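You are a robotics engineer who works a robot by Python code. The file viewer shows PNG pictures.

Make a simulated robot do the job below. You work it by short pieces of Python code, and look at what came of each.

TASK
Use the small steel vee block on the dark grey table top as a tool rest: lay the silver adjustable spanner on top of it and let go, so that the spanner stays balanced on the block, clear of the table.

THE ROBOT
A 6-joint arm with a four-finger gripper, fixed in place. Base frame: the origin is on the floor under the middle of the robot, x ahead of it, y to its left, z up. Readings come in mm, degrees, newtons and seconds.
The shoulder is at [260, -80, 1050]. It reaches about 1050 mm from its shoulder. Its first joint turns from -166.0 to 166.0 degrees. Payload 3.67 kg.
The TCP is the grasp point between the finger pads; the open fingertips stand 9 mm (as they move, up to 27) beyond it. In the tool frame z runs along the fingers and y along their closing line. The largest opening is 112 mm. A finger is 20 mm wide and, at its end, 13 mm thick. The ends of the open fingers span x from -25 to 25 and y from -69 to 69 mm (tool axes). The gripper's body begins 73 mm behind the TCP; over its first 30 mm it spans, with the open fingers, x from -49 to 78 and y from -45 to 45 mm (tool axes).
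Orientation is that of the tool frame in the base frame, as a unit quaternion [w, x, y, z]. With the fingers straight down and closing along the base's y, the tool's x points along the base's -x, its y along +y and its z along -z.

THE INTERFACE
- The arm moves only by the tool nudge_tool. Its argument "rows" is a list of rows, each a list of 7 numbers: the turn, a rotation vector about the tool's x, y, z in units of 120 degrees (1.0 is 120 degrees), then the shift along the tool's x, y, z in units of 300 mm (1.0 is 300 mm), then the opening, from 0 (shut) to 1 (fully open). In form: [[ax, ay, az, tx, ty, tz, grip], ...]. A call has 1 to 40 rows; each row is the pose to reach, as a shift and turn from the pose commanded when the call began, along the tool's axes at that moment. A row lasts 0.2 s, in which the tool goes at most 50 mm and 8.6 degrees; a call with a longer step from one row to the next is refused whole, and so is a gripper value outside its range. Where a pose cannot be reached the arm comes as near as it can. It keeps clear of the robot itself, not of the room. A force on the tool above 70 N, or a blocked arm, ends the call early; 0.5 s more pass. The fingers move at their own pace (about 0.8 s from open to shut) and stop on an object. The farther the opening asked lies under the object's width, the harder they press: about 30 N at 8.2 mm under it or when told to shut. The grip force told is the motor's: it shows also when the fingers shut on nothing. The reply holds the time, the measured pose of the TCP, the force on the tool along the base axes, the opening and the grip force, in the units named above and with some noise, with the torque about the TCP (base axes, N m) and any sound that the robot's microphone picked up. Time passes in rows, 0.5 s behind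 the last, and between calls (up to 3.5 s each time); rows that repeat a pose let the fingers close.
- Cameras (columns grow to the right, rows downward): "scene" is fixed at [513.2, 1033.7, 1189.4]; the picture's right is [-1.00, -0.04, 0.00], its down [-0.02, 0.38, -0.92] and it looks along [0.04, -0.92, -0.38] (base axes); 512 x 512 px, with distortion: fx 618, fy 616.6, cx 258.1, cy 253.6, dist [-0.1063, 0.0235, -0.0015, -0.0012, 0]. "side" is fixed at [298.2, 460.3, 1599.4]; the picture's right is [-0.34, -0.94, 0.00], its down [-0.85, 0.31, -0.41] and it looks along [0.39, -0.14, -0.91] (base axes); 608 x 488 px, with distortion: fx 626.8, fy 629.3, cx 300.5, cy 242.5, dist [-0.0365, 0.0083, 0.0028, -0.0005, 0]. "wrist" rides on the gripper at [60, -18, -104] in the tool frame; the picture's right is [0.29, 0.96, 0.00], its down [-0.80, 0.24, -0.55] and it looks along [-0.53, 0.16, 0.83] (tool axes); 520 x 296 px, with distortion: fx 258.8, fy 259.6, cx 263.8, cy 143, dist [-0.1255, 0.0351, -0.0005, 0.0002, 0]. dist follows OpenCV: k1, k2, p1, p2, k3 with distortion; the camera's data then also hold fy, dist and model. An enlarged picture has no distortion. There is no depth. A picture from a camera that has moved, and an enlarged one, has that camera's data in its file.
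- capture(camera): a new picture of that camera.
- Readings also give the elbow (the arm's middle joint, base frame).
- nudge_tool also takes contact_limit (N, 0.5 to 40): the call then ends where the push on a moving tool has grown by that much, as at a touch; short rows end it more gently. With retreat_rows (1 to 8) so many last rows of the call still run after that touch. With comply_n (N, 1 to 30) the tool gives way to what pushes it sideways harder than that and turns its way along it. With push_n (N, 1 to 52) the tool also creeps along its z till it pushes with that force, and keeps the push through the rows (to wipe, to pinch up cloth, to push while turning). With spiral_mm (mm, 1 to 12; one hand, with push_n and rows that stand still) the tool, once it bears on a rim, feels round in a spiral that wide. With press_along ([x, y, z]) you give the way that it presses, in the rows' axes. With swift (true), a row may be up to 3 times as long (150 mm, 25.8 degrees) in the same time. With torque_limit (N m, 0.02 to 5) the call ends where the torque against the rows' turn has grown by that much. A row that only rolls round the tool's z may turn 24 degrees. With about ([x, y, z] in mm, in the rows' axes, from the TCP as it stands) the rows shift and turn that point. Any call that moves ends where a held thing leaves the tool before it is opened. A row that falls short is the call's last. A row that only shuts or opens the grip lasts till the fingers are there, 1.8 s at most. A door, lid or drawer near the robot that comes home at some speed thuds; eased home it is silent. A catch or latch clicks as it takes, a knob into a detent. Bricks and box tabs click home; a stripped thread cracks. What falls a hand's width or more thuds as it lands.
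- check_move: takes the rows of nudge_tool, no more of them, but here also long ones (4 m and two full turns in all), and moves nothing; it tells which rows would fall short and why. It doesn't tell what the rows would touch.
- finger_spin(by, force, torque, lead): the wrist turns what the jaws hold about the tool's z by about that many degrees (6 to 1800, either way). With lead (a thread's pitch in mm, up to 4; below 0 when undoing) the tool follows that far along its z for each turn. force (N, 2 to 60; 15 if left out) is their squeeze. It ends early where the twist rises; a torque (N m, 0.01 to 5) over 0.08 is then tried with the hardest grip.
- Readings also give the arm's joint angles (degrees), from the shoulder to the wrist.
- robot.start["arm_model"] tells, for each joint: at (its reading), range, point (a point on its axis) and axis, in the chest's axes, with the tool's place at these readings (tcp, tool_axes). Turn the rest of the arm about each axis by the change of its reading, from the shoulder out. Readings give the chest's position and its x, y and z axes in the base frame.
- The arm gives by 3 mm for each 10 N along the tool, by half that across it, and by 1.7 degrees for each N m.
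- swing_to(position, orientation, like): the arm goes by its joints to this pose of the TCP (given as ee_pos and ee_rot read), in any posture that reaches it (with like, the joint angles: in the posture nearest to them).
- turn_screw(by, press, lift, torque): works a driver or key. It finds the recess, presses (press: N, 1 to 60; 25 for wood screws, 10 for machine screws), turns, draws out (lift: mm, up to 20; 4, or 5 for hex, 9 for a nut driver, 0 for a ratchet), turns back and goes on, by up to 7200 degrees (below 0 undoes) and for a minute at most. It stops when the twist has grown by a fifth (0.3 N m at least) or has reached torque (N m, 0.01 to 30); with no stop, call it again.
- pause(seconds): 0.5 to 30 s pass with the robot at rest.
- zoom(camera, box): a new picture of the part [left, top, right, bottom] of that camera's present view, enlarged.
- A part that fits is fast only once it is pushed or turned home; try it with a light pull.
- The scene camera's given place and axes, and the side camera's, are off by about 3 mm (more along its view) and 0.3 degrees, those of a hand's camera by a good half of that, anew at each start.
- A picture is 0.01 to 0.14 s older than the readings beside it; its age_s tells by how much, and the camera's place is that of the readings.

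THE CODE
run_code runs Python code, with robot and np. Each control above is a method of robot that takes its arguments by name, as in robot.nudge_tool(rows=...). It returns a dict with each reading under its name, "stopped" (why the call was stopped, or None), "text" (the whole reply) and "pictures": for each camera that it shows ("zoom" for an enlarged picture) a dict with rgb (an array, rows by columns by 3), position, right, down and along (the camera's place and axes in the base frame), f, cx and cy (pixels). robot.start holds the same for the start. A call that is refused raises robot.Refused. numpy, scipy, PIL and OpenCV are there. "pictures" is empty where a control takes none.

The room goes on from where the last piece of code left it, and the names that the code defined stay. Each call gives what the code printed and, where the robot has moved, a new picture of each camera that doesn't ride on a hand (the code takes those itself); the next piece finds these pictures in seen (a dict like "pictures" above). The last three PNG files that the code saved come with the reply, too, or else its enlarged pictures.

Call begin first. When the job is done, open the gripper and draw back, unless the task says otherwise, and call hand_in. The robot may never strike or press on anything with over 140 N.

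Request:
begin()

```text
The code runs in /workdir/runs/start0.
time: 0.0
ee_pos: [486.3, 170.4, 1052.1]
ee_rot: [-0.002, 0.0, 1.0, 0.0]
ft_force: [0.3, 0.1, -0.8]
wrist_torque: [0.02, -0.03, 0.02]
width: 111.9
finger_force: 0.0
joint angles: [-59.8, -5.4, 0.0, 131.0, 0.0, 54.4, 59.8]
elbow: [259.5, -81.7, 1475.1]
chest position: [261.0, 0.3, 1049.1]
chest axes: [[1.0, 0.0, -0.0012], [0.0, 1.0, -0.0001], [0.0012, 0.0001, 1.0]]
at 0 s; pictures: scene, side
```

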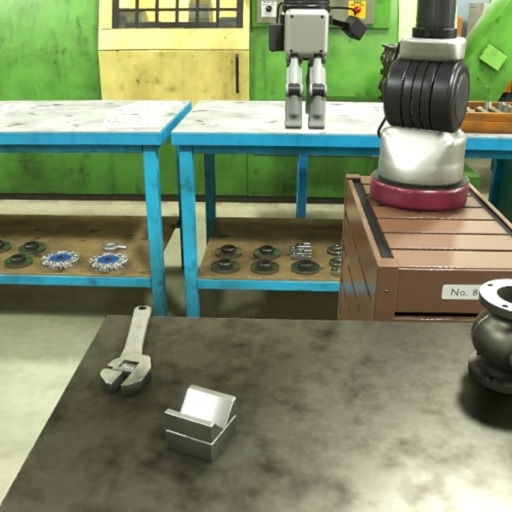

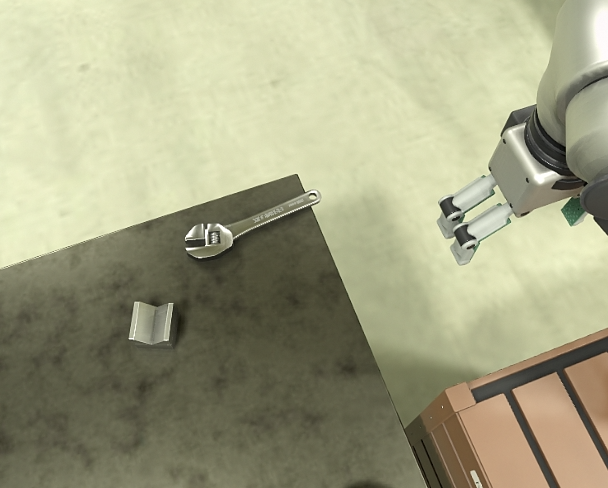

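```python
print(robot.start.keys())
print(robot.start['arm_model'])
for k,v in robot.start['pictures'].items():
    print(k,{a:b for a,b in v.items() if a!='rgb'})
from PIL import Image
z1=robot.zoom(camera='side',box=[170,160,330,290])
z2=robot.zoom(camera='side',box=[105,275,205,365])
z3=robot.zoom(camera='scene',box=[80,295,250,465])
for i,z in enumerate([z1,z2,z3]):
    p=z['pictures']['zoom']
    print({a:b for a,b in p.items() if a!='rgb'},p['rgb'].shape)
```

```text
dict_keys(['stopped', 'text', 'time', 'ee_pos', 'ee_rot', 'ft_force', 'wrist_torque', 'width', 'finger_force', 'joint angles', 'elbow', 'chest position', 'chest axes', 'pictures', 'arm_model'])
{'at': [-59.8, -5.39, 0.0, 131.01, 0.01, 54.38, 59.79], 'range': [[-164.0, 164.0], [-84.0, 118.0], [0.0, 0.0], [2.0, 147.0], [-164.0, 164.0], [-115.0, 115.0], [-172.0, 172.0]], 'point': [[-1.1, -80.1, -148.9], [-1.2, -80.1, 1.1], [-7.4, -90.5, 127.7], [-1.7, -80.1, 426.9], [59.2, 24.6, 389.5], [223.6, 169.5, 240.8], [223.7, 169.5, 170.8]], 'axis': [[0.0012, 0.0001, -1.0], [-0.8643, 0.503, -0.001], [0.0, 0.0, 0.0], [-0.8643, 0.503, -0.001], [0.4096, 0.7026, -0.5818], [-0.8642, 0.5031, -0.0009], [0.0011, 0.0001, -1.0]], 'slides': [False, False, False, False, False, False, False], 'tcp': [223.8, 169.5, 4.3], 'tool_axes': [[-1.0, -0.0001, -0.0011], [-0.0001, 1.0, 0.0001], [0.0011, 0.0001, -1.0]]}
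scene {'position': array([ 513.2, 1033.7, 1189.4]), 'right': array([-0.9992, -0.0401,  0.    ]), 'down': array([-0.0153,  0.3806, -0.9246]), 'along': array([ 0.0371, -0.9239, -0.3809]), 'f': 618.0, 'cx': 258.1, 'cy': 253.6, 'fy': 616.6, 'dist': array([-0.1063,  0.0235, -0.0015, -0.0012,  0.    ]), 'model': 'radial', 'age_s': 0.097}
wrist {'position': array([ 427.4,  151.3, 1155.1]), 'right': array([-2.892e-01,  9.573e-01, -1.000e-04]), 'down': array([0.7976, 0.241 , 0.553 ]), 'along': array([ 0.5293,  0.1598, -0.8332]), 'f': 258.8, 'cx': 263.8, 'cy': 143.0, 'fy': 259.6, 'dist': array([-0.1255,  0.0351, -0.0005,  0.0002,  0.    ]), 'model': 'radial', 'age_s': 0.043}
side {'position': array([ 298.2,  460.3, 1599.4]), 'right': array([-0.3432, -0.9393,  0.    ]), 'down': array([-0.8549,  0.3124, -0.4141]), 'along': array([ 0.3889, -0.1421, -0.9102]), 'f': 626.8, 'cx': 300.5, 'cy': 242.5, 'fy': 629.3, 'dist': array([-0.0365,  0.0083,  0.0028, -0.0005,  0.    ]), 'model': 'radial', 'age_s': 0.045}
{'position': array([ 298.2,  460.3, 1599.4]), 'right': array([-0.3432, -0.9393,  0.    ]), 'down': array([-0.8549,  0.3124, -0.4141]), 'along': array([ 0.3889, -0.1421, -0.9102]), 'f': 2349.4, 'cx': 493.7, 'cy': 309.0, 'age_s': 0.045} (486, 608, 3)
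{'position': array([ 298.2,  460.3, 1599.4]), 'right': array([-0.3432, -0.9393,  0.    ]), 'down': array([-0.8549,  0.3124, -0.4141]), 'along': array([ 0.3889, -0.1421, -0.9102]), 'f': 3391.4, 'cx': 1092.9, 'cy': -174.7, 'age_s': 0.045} (486, 608, 3)
{'position': array([ 513.2, 1033.7, 1189.4]), 'right': array([-0.9992, -0.0401,  0.    ]), 'down': array([-0.0153,  0.3806, -0.9246]), 'along': array([ 0.0371, -0.9239, -0.3809]), 'f': 1805.9, 'cx': 533.4, 'cy': -121.4, 'age_s': 0.097} (512, 512, 3)
at 0 s; pictures: 002_zoom.png, 003_zoom.png, 004_zoom.png
```

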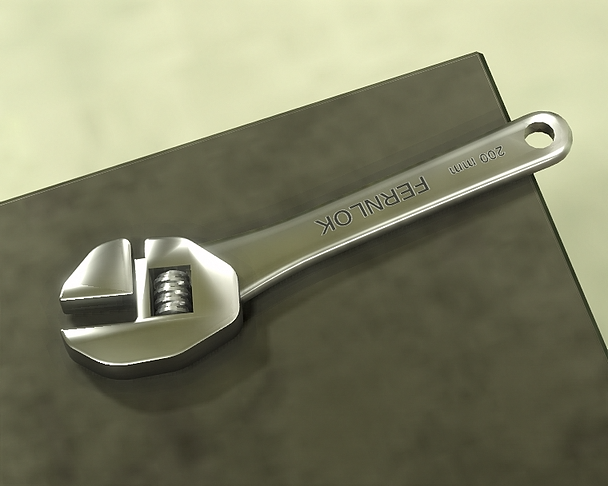

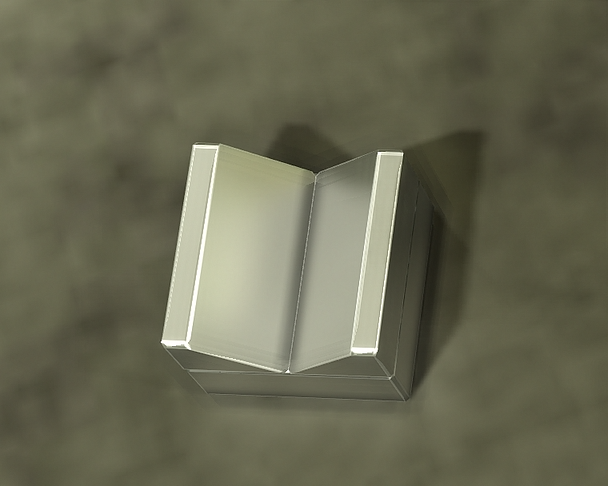

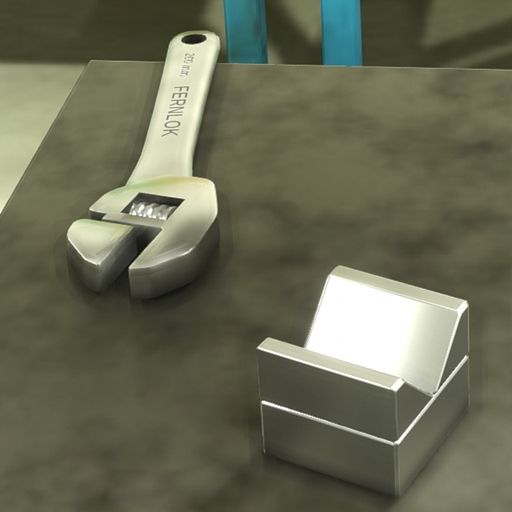

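```python
import cv2
from scipy.spatial.transform import Rotation as Rot
def ray(p,u,v):
    if 'dist' in p and p.get('dist') is not None:
        K=np.array([[p['f'],0,p['cx']],[0,p.get('fy',p['f']),p['cy']],[0,0,1]])
        x,y=cv2.undistortPoints(np.array([[[u,v]]],float),K,np.array(p['dist'],float))[0,0]
    else:
        x=(u-p['cx'])/p['f'];y=(v-p['cy'])/p.get('fy',p['f'])
    d=np.array(p['along'])+x*np.array(p['right'])+y*np.array(p['down'])
    return np.array(p['position'],float),d/np.linalg.norm(d)
def tri(*obs):
    A=np.zeros((3,3));b=np.zeros(3);rs=[]
    for p,u,v in obs:
        o,d=ray(p,u,v);M=np.eye(3)-np.outer(d,d);A+=M;b+=M@o;rs.append((o,M))
    X=np.linalg.solve(A,b)
    return X,[round(float(np.linalg.norm(M@(X-o))),1) for o,M in rs]
def onz(p,u,v,z):
    o,d=ray(p,u,v);return o+d*(z-o[2])/d[2]
def proj(p,X):
    X=np.atleast_2d(X)-np.array(p['position'])
    x=X@np.array(p['right'])/(X@np.array(p['along']));y=X@np.array(p['down'])/(X@np.array(p['along']))
    if p.get('dist') is not None:
        k1,k2,p1,p2,k3=p['dist'];r2=x*x+y*y;s=1+k1*r2+k2*r2**2+k3*r2**3
        x,y=x*s+2*p1*x*y+p2*(r2+2*x*x),y*s+p1*(r2+2*y*y)+2*p2*x*y
    return np.stack([p['cx']+p['f']*x,p['cy']+p.get('fy',p['f'])*y],-1)
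np.set_printoptions(precision=1,suppress=True)
a,b,c=[z['pictures']['zoom'] for z in (z1,z2,z3)]
print('near ridge +x',tri((b,193,145),(c,258,347)))
print('near ridge -x',tri((b,163,343),(c,396,389)))
print('far ridge +x',tri((b,403,152),(c,338,266)))
print('far ridge -x',tri((b,377,352),(c,468,302)))
print('vee bottom -x',tri((b,289,372),(c,436,393)))
print('base near -x',tri((b,208,393),(c,397,497)))
print('base far -x',tri((b,407,401),(c,469,405)))
print('hole',tri((a,540,135),(c,194,39)))
print('table corner',tri((a,480,53),(c,90,61)))
print('worm',tri((a,172,290),(c,150,207)))
print('jaw tip fixed',tri((a,62,331),(c,130,268)))
print('jaw tip mov',tri((a,61,298),(c,100,263)))
```

```text
near ridge +x (array([618.4, 569.9, 838. ]), [0.2, 0.2])
near ridge -x (array([573.4, 588. , 837.7]), [0.6, 0.6])
far ridge +x (array([599.9, 523.8, 837. ]), [0.3, 0.3])
far ridge -x (array([554.7, 542.3, 837.1]), [0.5, 0.5])
vee bottom -x (array([563.5, 565. , 818.3]), [0.4, 0.4])
base near -x (array([573.6, 587.7, 795.8]), [0.2, 0.2])
base far -x (array([554.6, 543. , 796.2]), [0.1, 0.1])
hole (array([701.4, 293.7, 801.6]), [0.8, 0.8])
table corner (array([748.7, 301.3, 793. ]), [0.6, 0.6])
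worm (array([684.4, 446.3, 808.3]), [0.1, 0.1])
jaw tip fixed (array([681.4, 489.2, 810.1]), [0.2, 0.2])
jaw tip mov (array([693.8, 485.9, 809.9]), [0.8, 0.8])
at 0 s; pictures: none, as the robot has not moved
```

```python
def q2R(q): return Rot.from_quat([q[1],q[2],q[3],q[0]]).as_matrix()
def Rdown(deg):
    t=np.radians(deg);x=np.array([np.cos(t),np.sin(t),0]);z=np.array([0,0,-1.]);return np.stack([x,np.cross(z,x),z],1)
S={'p':np.array(robot.start['ee_pos'],float),'R':q2R(robot.start['ee_rot']),'g':1.0,'last':robot.start}
def mkrows(p,R,g,step=35,astep=6,hold=0):
    dp=S['R'].T@(np.array(p,float)-S['p']);rv=Rot.from_matrix(S['R'].T@R).as_rotvec(degrees=True)
    n=int(max(1,np.ceil(np.linalg.norm(dp)/step),np.ceil(np.linalg.norm(rv)/astep)))
    rows=[list(map(float,np.r_[rv*i/n/120,dp*i/n/300,g])) for i in range(1,n+1)]
    return rows+[rows[-1]]*hold
def brief(r):
    print('t',r['time'],'pos',r['ee_pos'],'rot',r['ee_rot'],'F',r['ft_force'],'T',r['wrist_torque'],'w',r['width'],'ff',r['finger_force'],'stop',r['stopped'])
def move(p=None,R=None,g=None,step=35,astep=6,hold=0,**kw):
    p=S['p'] if p is None else np.array(p,float);R=S['R'] if R is None else R;g=S['g'] if g is None else g
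    r=robot.nudge_tool(rows=mkrows(p,R,g,step,astep,hold),**kw)
    S['g']=g;S['last']=r
    if r['stopped']:
        S['p']=np.array(r['ee_pos'],float);S['R']=R;print(r['text'])
    else: S['p']=p.copy();S['R']=R
    brief(r);return r
print(robot.check_move(rows=mkrows([692,400,960],Rdown(275),1.0))['text'])
r=move([692,400,960],Rdown(275),hold=2)
print(r['text'])
w1=robot.capture(camera='wrist')['pictures']['wrist']
Image.fromarray(w1['rgb']).resize((1040,592),Image.LANCZOS).save('w.png')
```

```text
every row is in reach
t 4.5 pos [688.4, 399.1, 962.4] rot [-0.002, 0.737, -0.676, 0.003] F [0.1, -0.2, -0.6] T [-0.02, 0.0, -0.02] w 111.9 ff 0.1 stop None
time: 4.5
ee_pos: [688.4, 399.1, 962.4]
ee_rot: [-0.002, 0.737, -0.676, 0.003]
ft_force: [0.1, -0.2, -0.6]
mean force: [0.17, -0.17, 0.0]
wrist_torque: [-0.02, 0.0, -0.02]
width: 111.9
finger_force: 0.1
joint angles: [-54.5, 38.1, 0.0, 82.7, -0.5, 59.0, -40.1]
elbow: [428.2, 158.7, 1359.8]
joints allow a turn about the tool's z of: [210.0, -130.0]
chest position: [261.2, 1.0, 1048.1]
chest axes: [[1.0, 0.0, -0.0015], [0.0, 1.0, -0.001], [0.0015, 0.001, 1.0]]
at 5 s; pictures: scene, side, w.png
```

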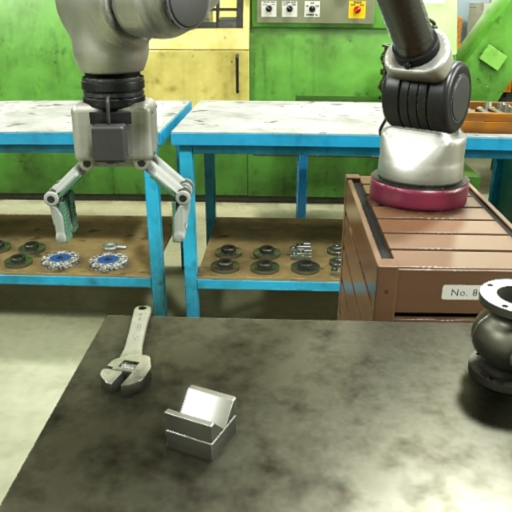

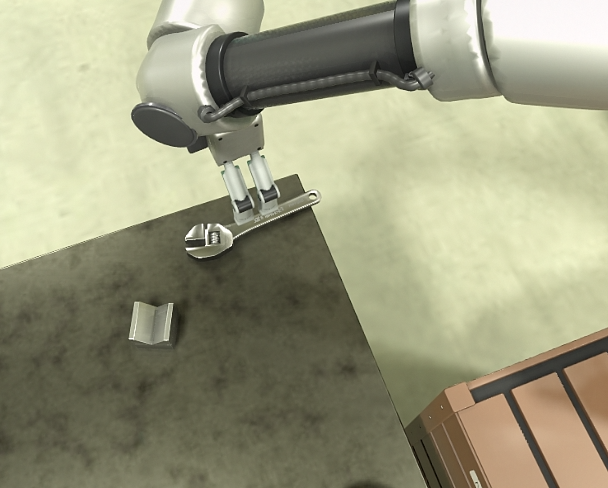

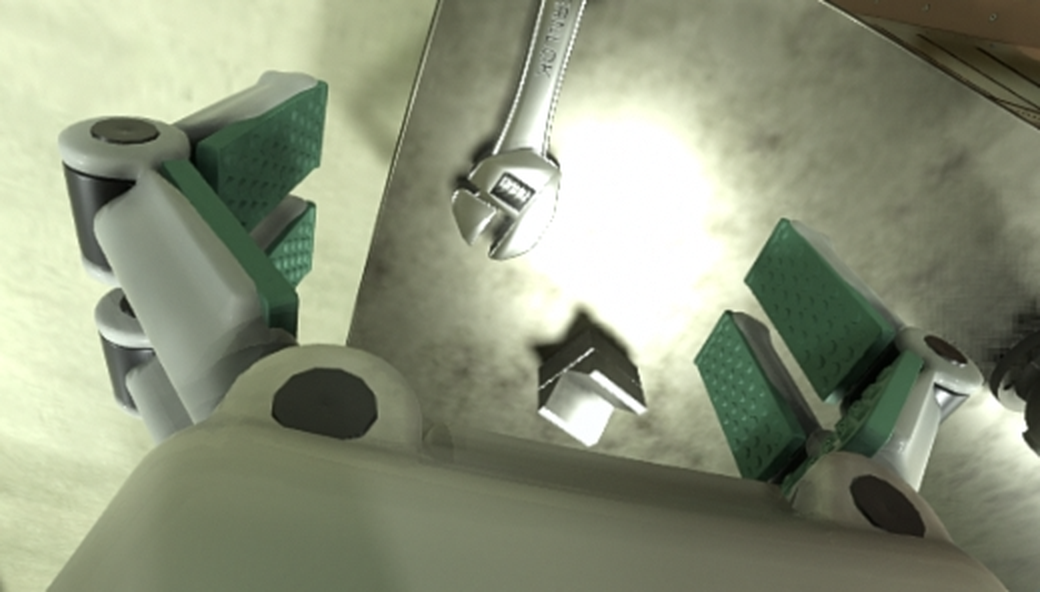

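```python
def sync(n=3):
    ps=[];Rs=[]
    for i in range(n):
        r=robot.pause(seconds=0.5);ps.append(r['ee_pos']);Rs.append(q2R(r['ee_rot']))
    S['p']=np.mean(ps,0);S['R']=Rot.from_matrix(np.array(Rs)).mean().as_matrix();return np.array(ps)
print(sync())
r=move([692,320,930],Rdown(275),hold=2)
w2=robot.capture(camera='wrist')['pictures']['wrist']
Image.fromarray(w2['rgb']).resize((1040,592),Image.LANCZOS).save('w.png')
zz=robot.zoom(camera='wrist',box=[170,0,350,200])['pictures']['zoom'];w2z=zz
Image.fromarray(zz['rgb']).save('wz.png');print(zz['rgb'].shape)
```

```text
[[688.6 399.1 962.3]
 [688.6 399.1 962.3]
 [688.6 399.1 962.3]]
t 7.1 pos [694.9, 316.3, 927.3] rot [0.0, 0.737, -0.676, -0.002] F [-0.1, -0.9, -0.5] T [-0.02, -0.01, -0.01] w 111.9 ff 0.1 stop None
(295, 520, 3)
at 7 s; pictures: scene, side, w.png, wz.png
```

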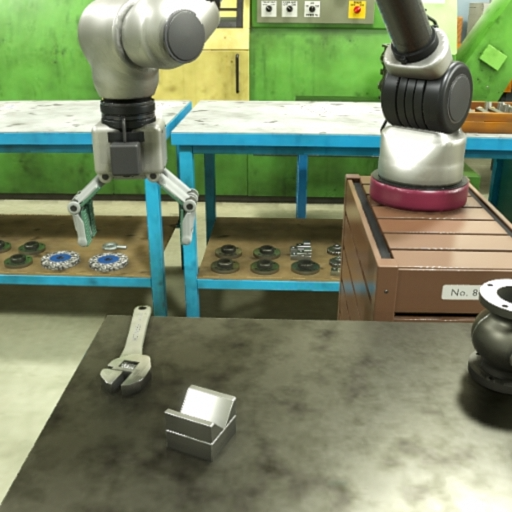

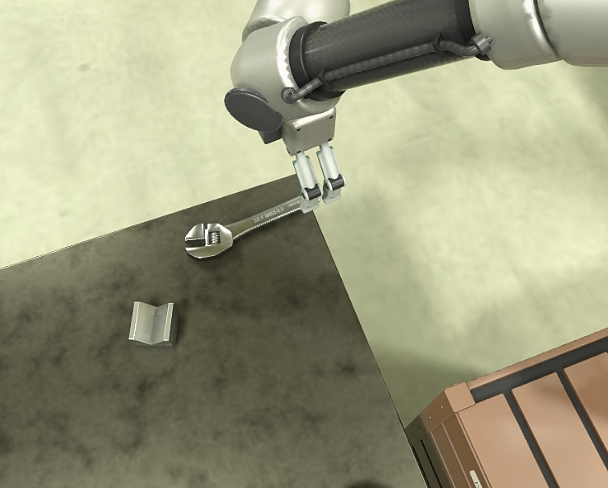

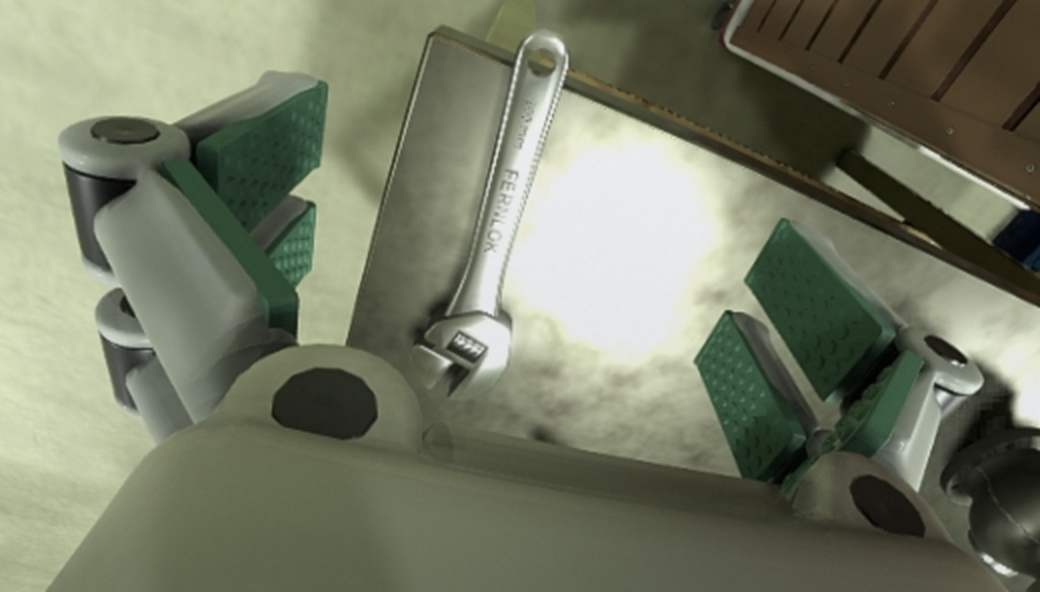

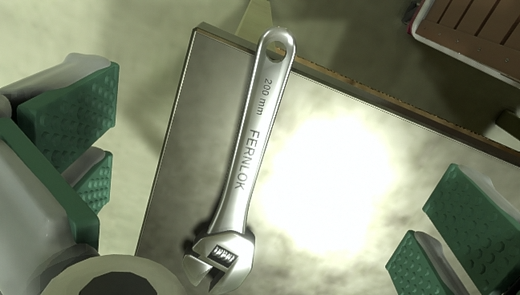

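```python
def rect(p,x0,x1,y0,y1,z,s=4,grid=10):
    xs=np.arange(x0,x1,1/s);ys=np.arange(y1,y0,-1/s)
    X,Y=np.meshgrid(xs,ys);P=np.stack([X.ravel(),Y.ravel(),np.full(X.size,z)],1)
    uv=proj(p,P).astype(np.float32).reshape(*X.shape,2)
    im=cv2.remap(np.ascontiguousarray(p['rgb']),uv[...,0],uv[...,1],cv2.INTER_CUBIC)
    if grid:
        ov=im.copy()
        for x in range(int(np.ceil(x0/grid)*grid),int(x1),grid):
            cv2.line(ov,(int((x-x0)*s),0),(int((x-x0)*s),im.shape[0]),(255,0,0),1)
        for y in range(int(np.ceil(y0/grid)*grid),int(y1),grid):
            cv2.line(ov,(0,int((y1-y)*s)),(im.shape[1],int((y1-y)*s)),(255,0,0),1)
        im=cv2.addWeighted(im,.75,ov,.25,0)
        for x in range(int(np.ceil(x0/20)*20),int(x1),20): cv2.putText(im,str(x),(int((x-x0)*s)-12,12),0,.4,(255,255,0),1)
        for y in range(int(np.ceil(y0/20)*20),int(y1),20): cv2.putText(im,str(y),(0,int((y1-y)*s)+4),0,.4,(255,255,0),1)
    return im
ims=[rect(p,645,735,275,500,803) for p in (a,c,w2z,w1)]
Image.fromarray(np.hstack(ims)).save('r.png')
print('hole',tri((a,540,135),(c,194,39),(w2z,277,50)))
print('corner',tri((a,480,53),(c,90,61),(w2z,195,27)))
print('corner',tri((a,480,53),(w2z,195,27)),tri((c,90,61),(w2z,195,27)))
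```

```text
hole (array([699.9, 293.4, 802.1]), [2.0, 1.2, 2.7])
corner (array([747.7, 300.8, 792.9]), [1.6, 0.7, 2.1])
corner (array([746.5, 300.6, 796. ]), [1.7, 1.7]) (array([747.1, 300.3, 792.1]), [1.3, 1.3])
at 7 s; pictures: r.png
```

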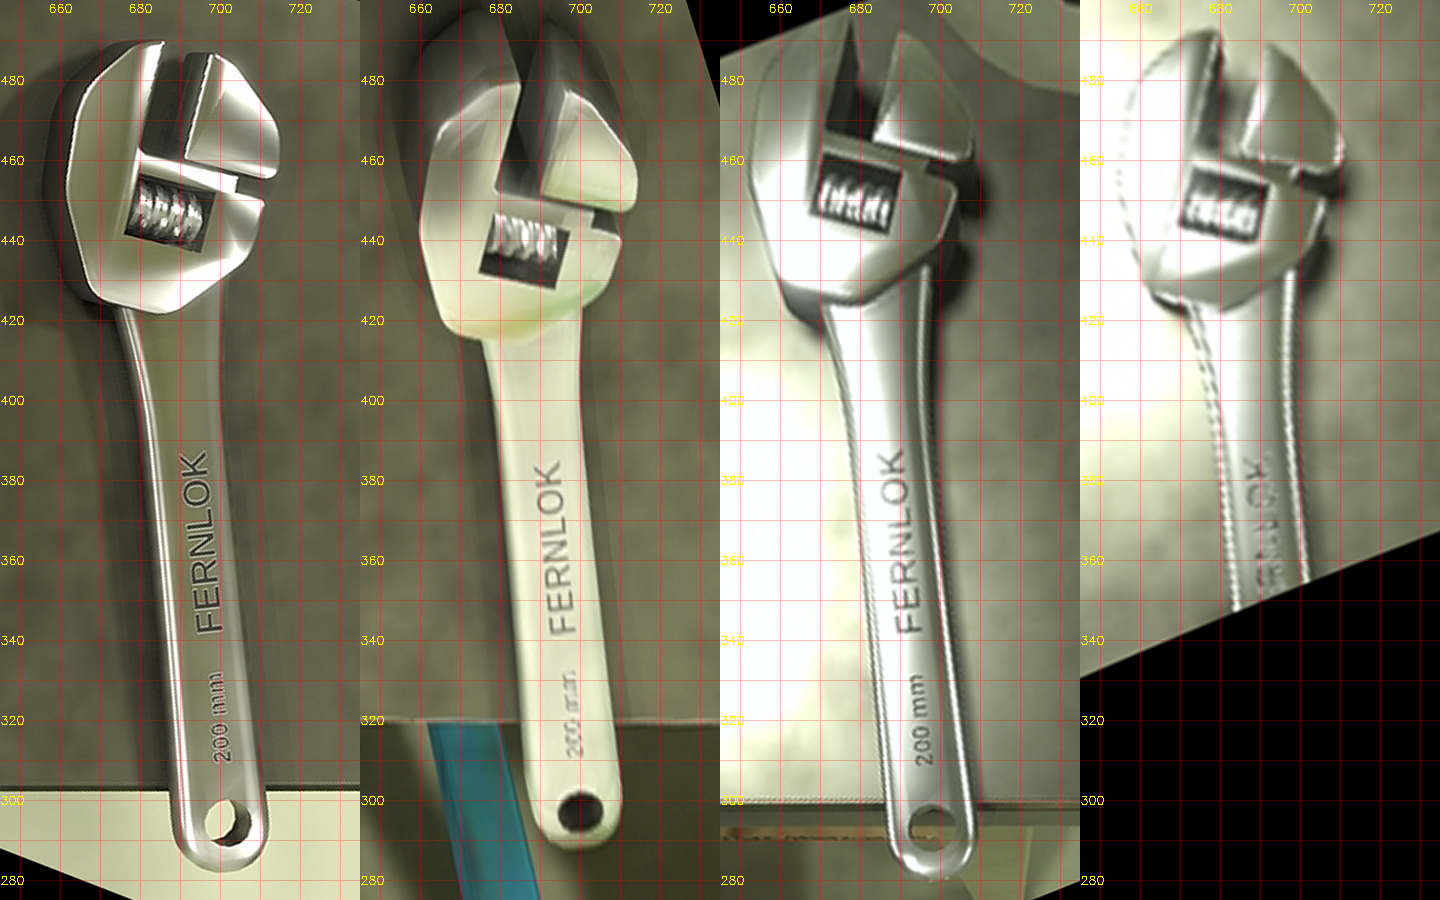

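```python
def meas():
    r=robot.pause(seconds=0.5);S['last']=r;return np.array(r['ee_pos'],float),q2R(r['ee_rot'])
def goto(p,R,g=None,it=2,tol=0.7,**kw):
    # closed loop on the measured pose
    p=np.array(p,float)
    for i in range(it+1):
        pm,Rm=meas()
        e=np.linalg.norm(p-pm);ea=np.degrees(Rot.from_matrix(Rm.T@R).magnitude())
        if i>0 and e<tol and ea<0.3: break
        S['p'],S['R']=pm,Rm
        move(p,R,g,hold=1,**kw)
    pm,Rm=meas();S['p'],S['R']=pm,Rm
    print('at',pm,'err',pm-p,Rot.from_matrix(Rm@R.T).as_rotvec(degrees=True))
def ft(n=20,sec=0.5):
    F=[];T=[]
    for i in range(n):
        r=robot.pause(seconds=sec);F.append(r.get('mean force',r['ft_force']));T.append(r['wrist_torque'])
    F=np.array(F);T=np.array(T)
    with np.printoptions(precision=4): print('F',F.mean(0),F.std(0),'T',T.mean(0),T.std(0))
    return F.mean(0),T.mean(0)
Rg=Rdown(275.8)
goto([689.5,385,860],Rg,g=42/112)
print(robot.pause(seconds=2)['text'])
F0,T0=ft(30)
w3=robot.capture(camera='wrist')['pictures']['wrist']
Image.fromarray(w3['rgb']).resize((1040,592),Image.LANCZOS).save('w.png')
c3=robot.zoom(camera='scene',box=[70,270,200,400])['pictures']['zoom']
Image.fromarray(c3['rgb']).save('c.png')
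```

```text
t 9.0 pos [686.5, 387.3, 861.1] rot [-0.002, 0.742, -0.671, 0.0] F [0.2, 0.5, -0.1] T [0.02, 0.02, 0.0] w 41.9 ff 0.0 stop None
t 10.2 pos [689.8, 386.5, 860.7] rot [-0.002, 0.742, -0.671, 0.0] F [0.0, 0.3, -0.6] T [0.03, 0.02, 0.01] w 41.9 ff 0.2 stop None
t 11.3 pos [691.6, 383.6, 860.1] rot [0.005, 0.744, -0.668, 0.001] F [0.0, -0.1, 0.3] T [-0.02, -0.02, -0.01] w 41.9 ff 0.1 stop None
at [691.6 383.7 860.1] err [ 2.1 -1.3  0.1] [-0.5  0.3  0.4]
time: 13.8
ee_pos: [691.6, 383.7, 860.1]
ee_rot: [0.005, 0.744, -0.668, 0.001]
ft_force: [0.2, 0.4, 0.4]
mean force: [0.22, 0.11, -0.05]
wrist_torque: [-0.02, -0.02, 0.03]
width: 41.9
finger_force: 0.2
joint angles: [-53.4, 44.5, 0.0, 88.1, -0.2, 47.8, -42.5]
elbow: [455.6, 181.9, 1323.1]
chest position: [261.2, 1.0, 1048.1]
chest axes: [[1.0, 0.0, -0.0015], [0.0, 1.0, -0.0011], [0.0015, 0.0011, 1.0]]
F [-0.0563  0.0547 -0.06  ] [0.215  0.2177 0.2252] T [ 0.0037 -0.0053 -0.0037] [0.0211 0.0231 0.0214]
at 29 s; pictures: scene, side, w.png, c.png
```

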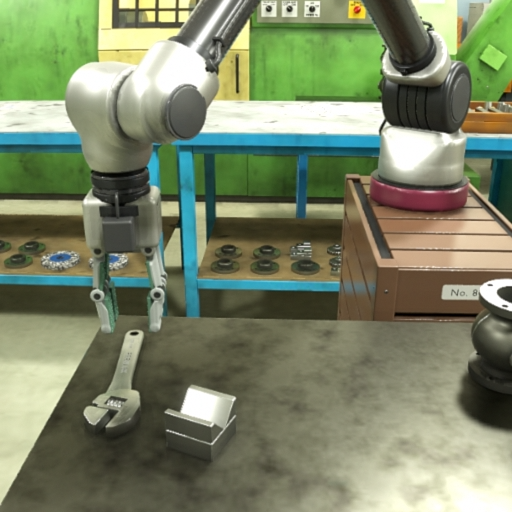

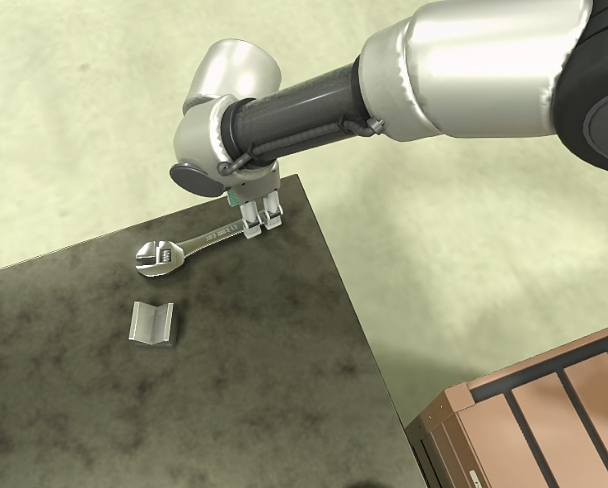

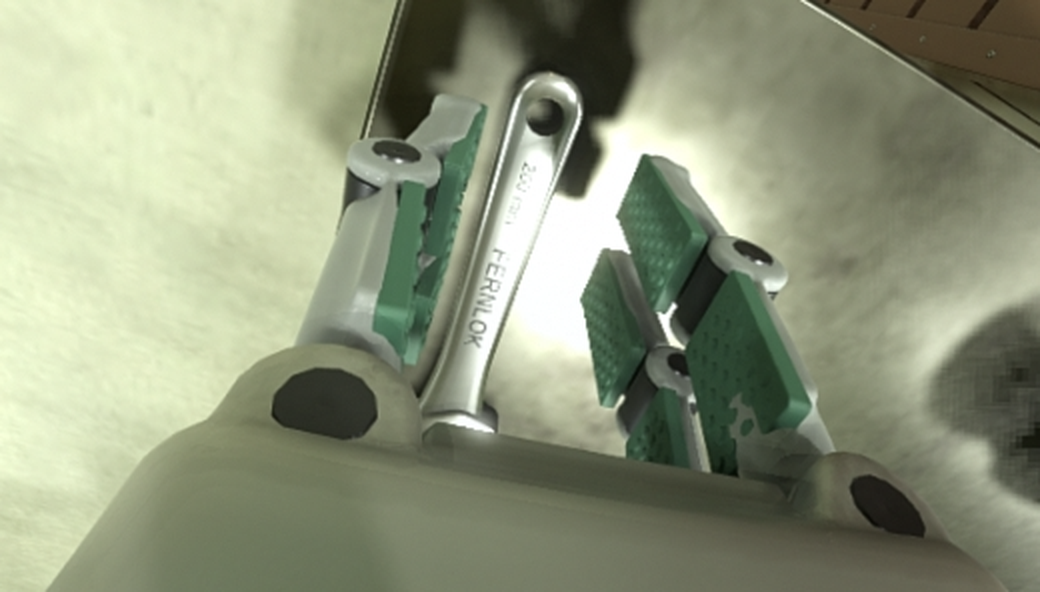

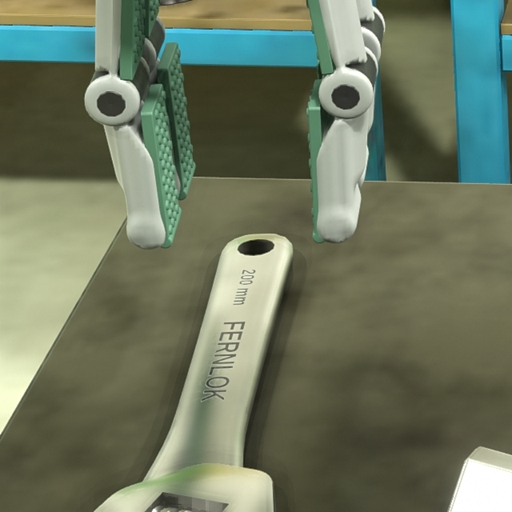

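```python
def zoom(cam,box): return robot.zoom(camera=cam,box=box)['pictures']['zoom']
a2=zoom('side',[120,180,280,310]);c2=zoom('scene',[70,300,240,470])
robot.pause(seconds=3)
a2b=zoom('side',[120,180,280,310]);c2b=zoom('scene',[70,300,240,470])
b2=zoom('side',[105,275,205,365])
ims=[rect(p,640,730,340,580,803,s=3.5) for p in (a2,a2b,c2b,w3)]
Image.fromarray(np.hstack(ims)).save('r.png')
Image.fromarray(np.hstack([b['rgb'],b2['rgb']])).save('b.png')
Image.fromarray(c2b['rgb']).save('c.png')
```

```text
at 32 s; pictures: scene, side, r.png, b.png, c.png
```

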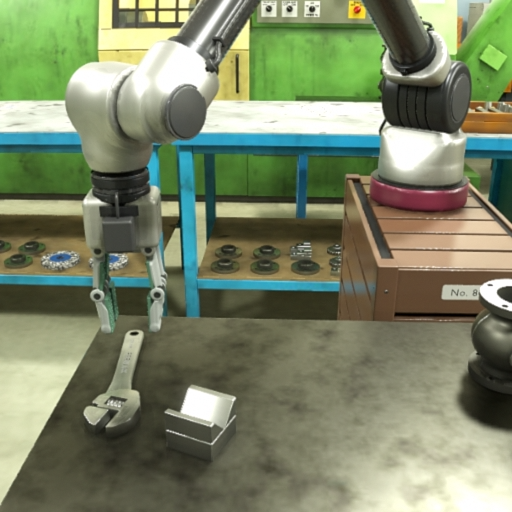

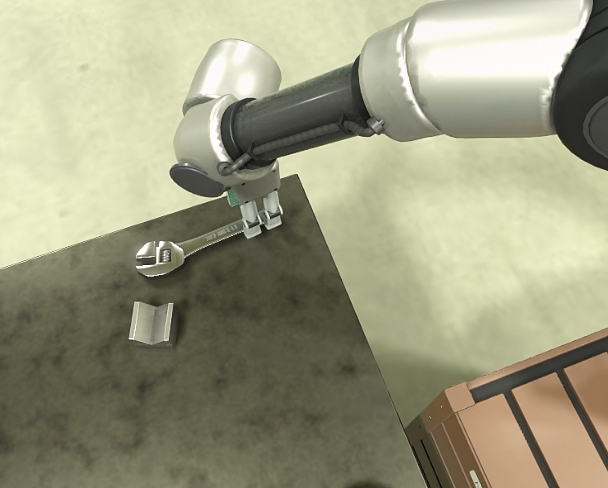

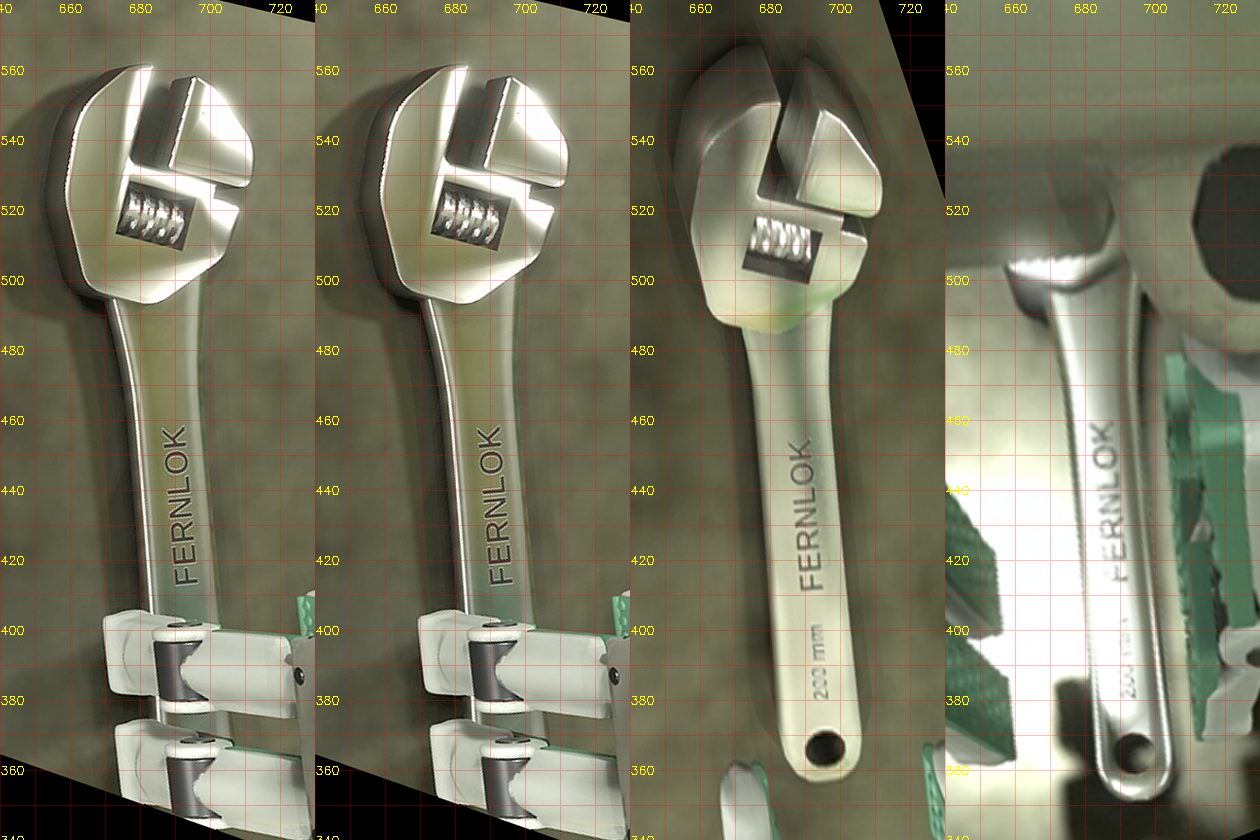

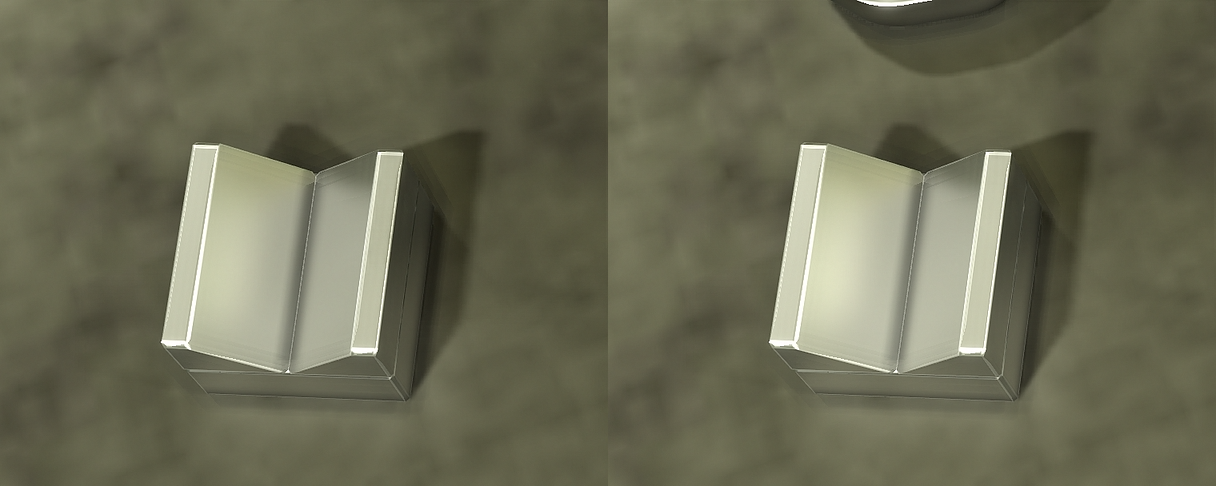

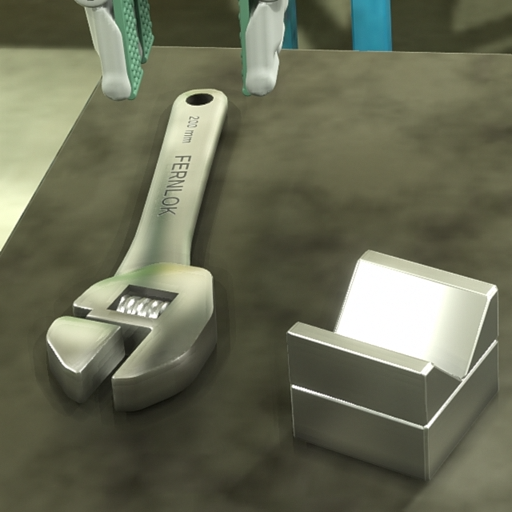

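```python
r=move([686,456,850],Rg,hold=2,step=20)
w4=robot.capture(camera='wrist')['pictures']['wrist']
Image.fromarray(w4['rgb']).resize((1040,592),Image.LANCZOS).save('w.png')
c4=zoom('scene',[60,310,200,450]);a4=zoom('side',[120,180,280,310])
Image.fromarray(c4['rgb']).save('c.png')
Image.fromarray(np.hstack([rect(p,640,730,340,580,803,s=3.5) for p in (a4,c4,w4)])).save('r.png')
```

```text
t 33.5 pos [685.8, 458.9, 850.1] rot [-0.002, 0.74, -0.672, 0.0] F [0.3, -0.1, -0.7] T [0.0, 0.0, -0.01] w 41.9 ff 0.1 stop None
at 34 s; pictures: scene, side, w.png, c.png, r.png
```

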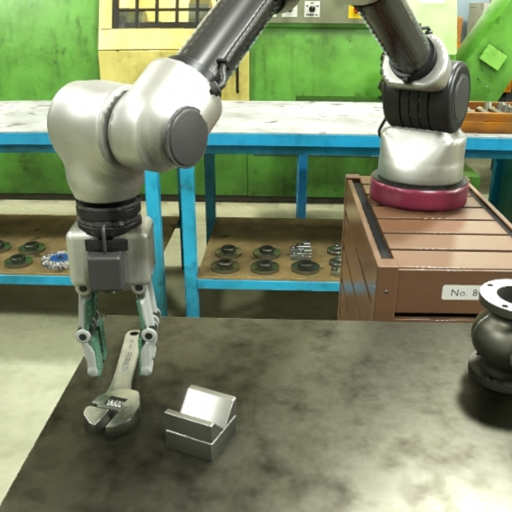

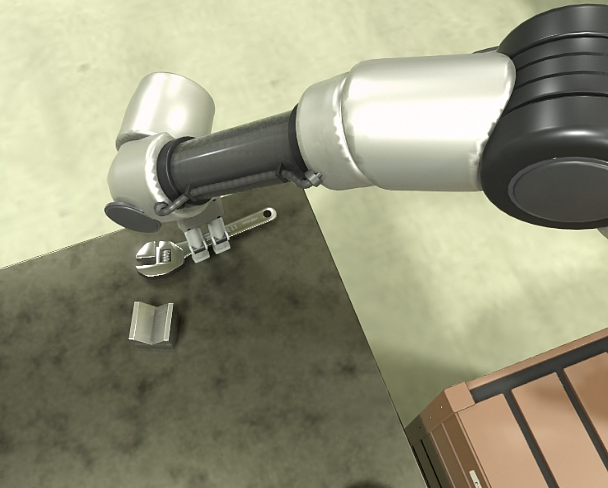

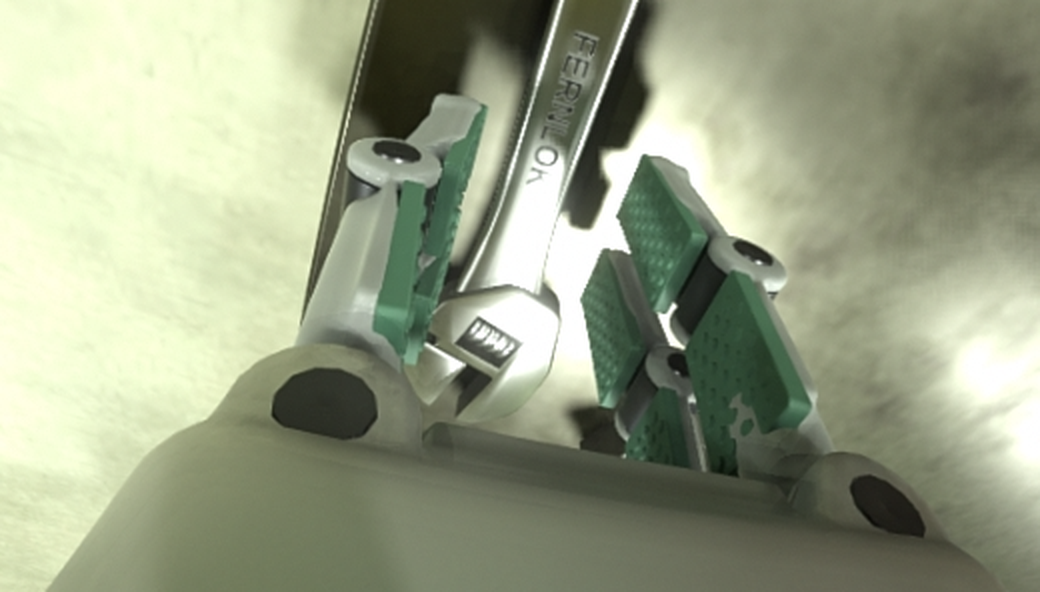

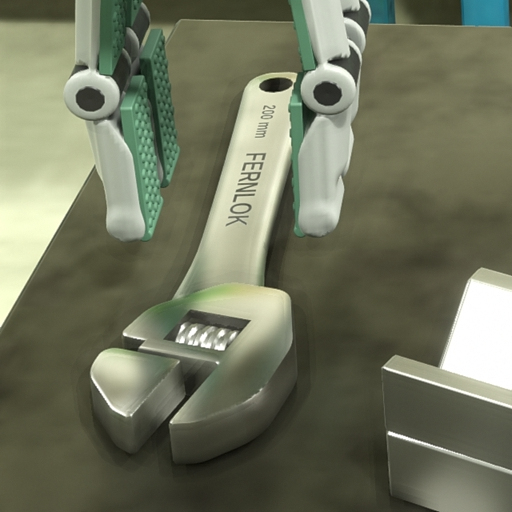

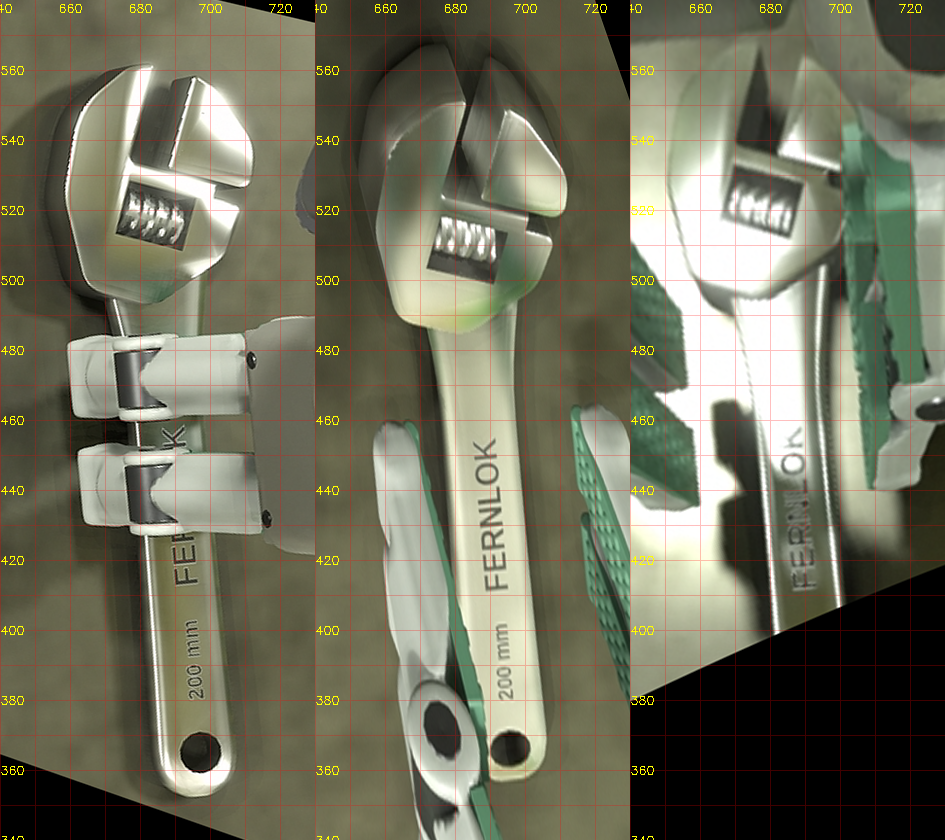

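```python
r=move([686,455,830],Rg,hold=1,step=10,contact_limit=4)
r=move([686,455,812],Rg,step=1.0,contact_limit=3)
print(robot.pause(seconds=1)['text'])
c5=zoom('scene',[70,340,170,440])
Image.fromarray(c5['rgb']).save('c.png')
```

```text
t 34.7 pos [687.1, 456.9, 829.0] rot [-0.002, 0.74, -0.672, 0.0] F [0.2, 0.4, 0.2] T [-0.01, -0.03, 0.01] w 41.9 ff 0.1 stop None
time: 36.3
ee_pos: [686.3, 456.4, 826.5]
ee_rot: [-0.002, 0.74, -0.672, 0.0]
ft_force: [0.4, 0.3, -0.3]
wrist_torque: [0.0, 0.02, 0.01]
width: 41.9
finger_force: 0.1
joint angles: [-57.4, 52.9, 0.0, 76.5, 0.1, 50.3, -38.3]
elbow: [456.7, 226.3, 1270.7]
joints allow a turn about the tool's z of: [210.0, -130.0]
chest position: [261.2, 1.2, 1048.1]
chest axes: [[1.0, 0.0, -0.0015], [0.0, 1.0, -0.0013], [0.0015, 0.0013, 1.0]]
stopped in row 5: the force on the tool changed by as much as was asked; the commanded pose now lies on the row's line, as far along as the tool got
t 36.3 pos [686.3, 456.4, 826.5] rot [-0.002, 0.74, -0.672, 0.0] F [0.4, 0.3, -0.3] T [0.0, 0.02, 0.01] w 41.9 ff 0.1 stop stopped in row 5: the force on the tool changed by as much as was asked; the commanded pose now lies on the row's line, as far along as the tool got
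time: 37.3
ee_pos: [686.3, 456.4, 826.5]
ee_rot: [-0.002, 0.74, -0.672, 0.0]
ft_force: [0.5, 0.1, -0.5]
mean force: [-0.07, 0.07, -0.03]
wrist_torque: [0.03, 0.01, -0.02]
width: 41.9
finger_force: 0.1
joint angles: [-57.4, 52.9, 0.0, 76.5, 0.0, 50.3, -38.2]
elbow: [456.7, 226.3, 1270.7]
chest position: [261.2, 1.2, 1048.1]
chest axes: [[1.0, 0.0, -0.0015], [0.0, 1.0, -0.0013], [0.0015, 0.0013, 1.0]]
at 37 s; pictures: scene, side, c.png
```

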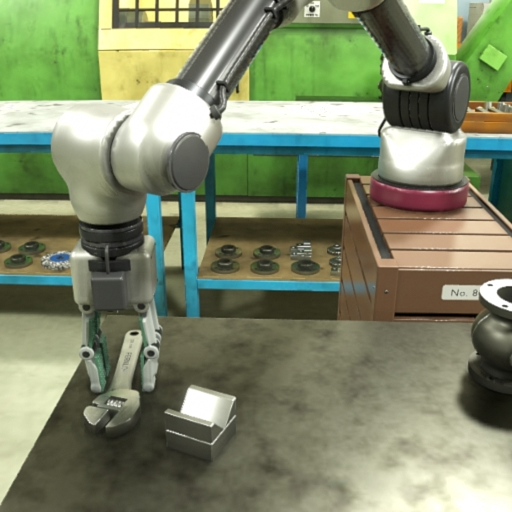

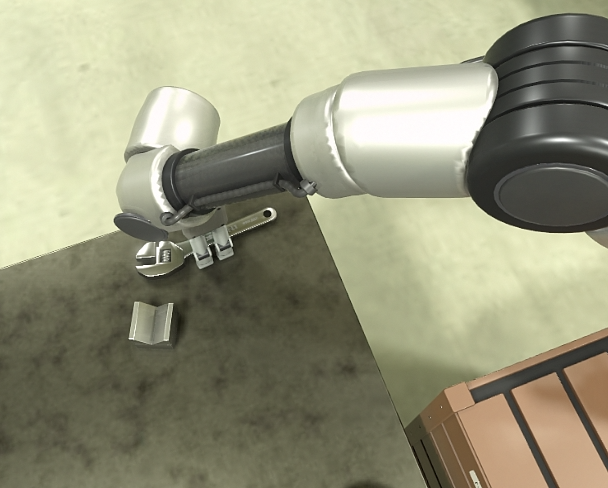

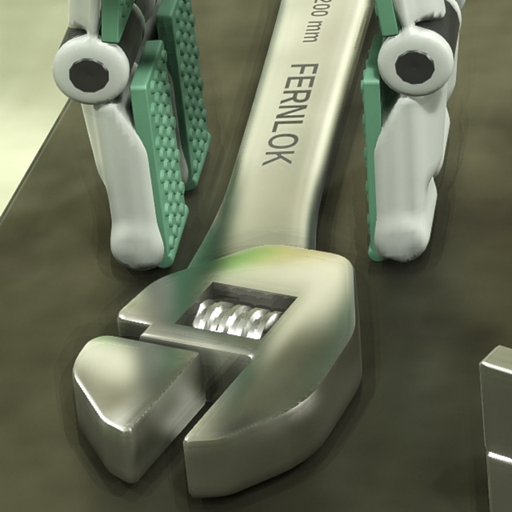

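```python
for i in range(10):
    r=robot.nudge_tool(rows=[[0,0,0,0,0,1/300,S['g']]]*3)
    S['p']=S['p']+S['R'][:,2]
    r=robot.pause(seconds=0.6)
    print(S['p'],r['ee_pos'],r['mean force'],r['wrist_torque'],r['width'])
    if r['mean force'][2]>2.5: break
c5=zoom('scene',[70,340,170,440])
Image.fromarray(c5['rgb']).save('c.png')
```

```text
[686.3 456.4 825.5] [687.2, 455.9, 826.5] [-0.67, 0.88, 2.07] [-0.08, 0.04, -0.02] 41.9
[686.3 456.4 824.5] [687.2, 455.9, 826.4] [-0.13, 0.74, 4.66] [-0.05, 0.07, -0.04] 41.9
at 40 s; pictures: scene, side, c.png
```

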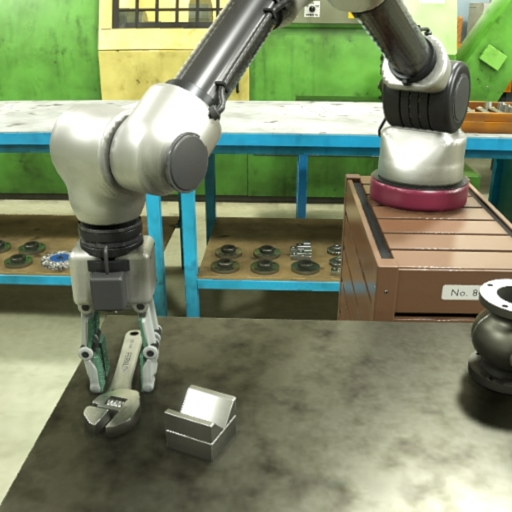

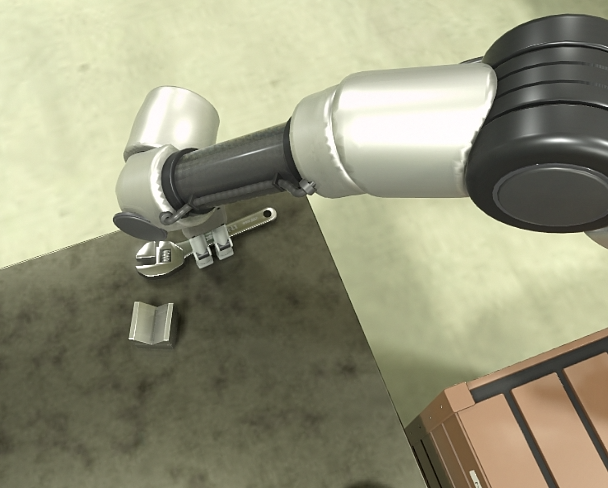

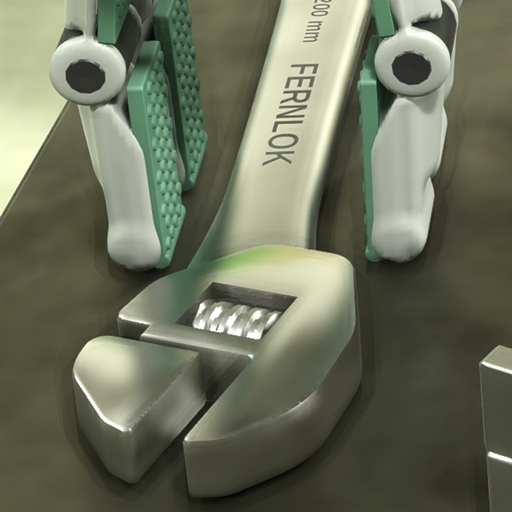

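```python
r=move([685.6,456.4,830],hold=2)
r=move(g=30/112,hold=2)
r=move(g=0,hold=6)
print(robot.pause(seconds=1)['text'])
c6=zoom('scene',[70,340,170,440])
Image.fromarray(c6['rgb']).save('c.png')
w6=robot.capture(camera='wrist')['pictures']['wrist']
Image.fromarray(w6['rgb']).resize((1040,592),Image.LANCZOS).save('w.png')
```

```text
t 40.7 pos [686.5, 457.5, 829.8] rot [-0.002, 0.74, -0.672, 0.0] F [0.0, -0.3, -0.4] T [0.03, 0.02, 0.03] w 41.9 ff 0.1 stop None
t 41.8 pos [686.4, 457.3, 829.9] rot [-0.001, 0.74, -0.672, -0.001] F [-0.2, -0.5, -0.1] T [-0.02, -0.02, 0.02] w 30.1 ff 0.0 stop None
t 44.0 pos [685.6, 457.6, 830.4] rot [-0.001, 0.74, -0.672, 0.0] F [-0.5, 0.9, -0.4] T [0.01, 0.0, 0.01] w 25.0 ff 29.7 stop None
time: 45.0
ee_pos: [685.6, 457.6, 830.4]
ee_rot: [-0.001, 0.74, -0.672, 0.0]
ft_force: [0.1, 0.3, 0.5]
mean force: [0.06, 0.11, 0.3]
wrist_torque: [-0.04, 0.01, 0.04]
width: 25.0
finger_force: 30.0
joint angles: [-57.4, 52.8, 0.0, 76.0, 0.1, 51.0, -38.3]
elbow: [454.5, 222.9, 1277.0]
chest position: [261.2, 1.2, 1048.1]
chest axes: [[1.0, 0.0, -0.0015], [0.0, 1.0, -0.0013], [0.0015, 0.0013, 1.0]]
at 45 s; pictures: scene, side, c.png, w.png
```

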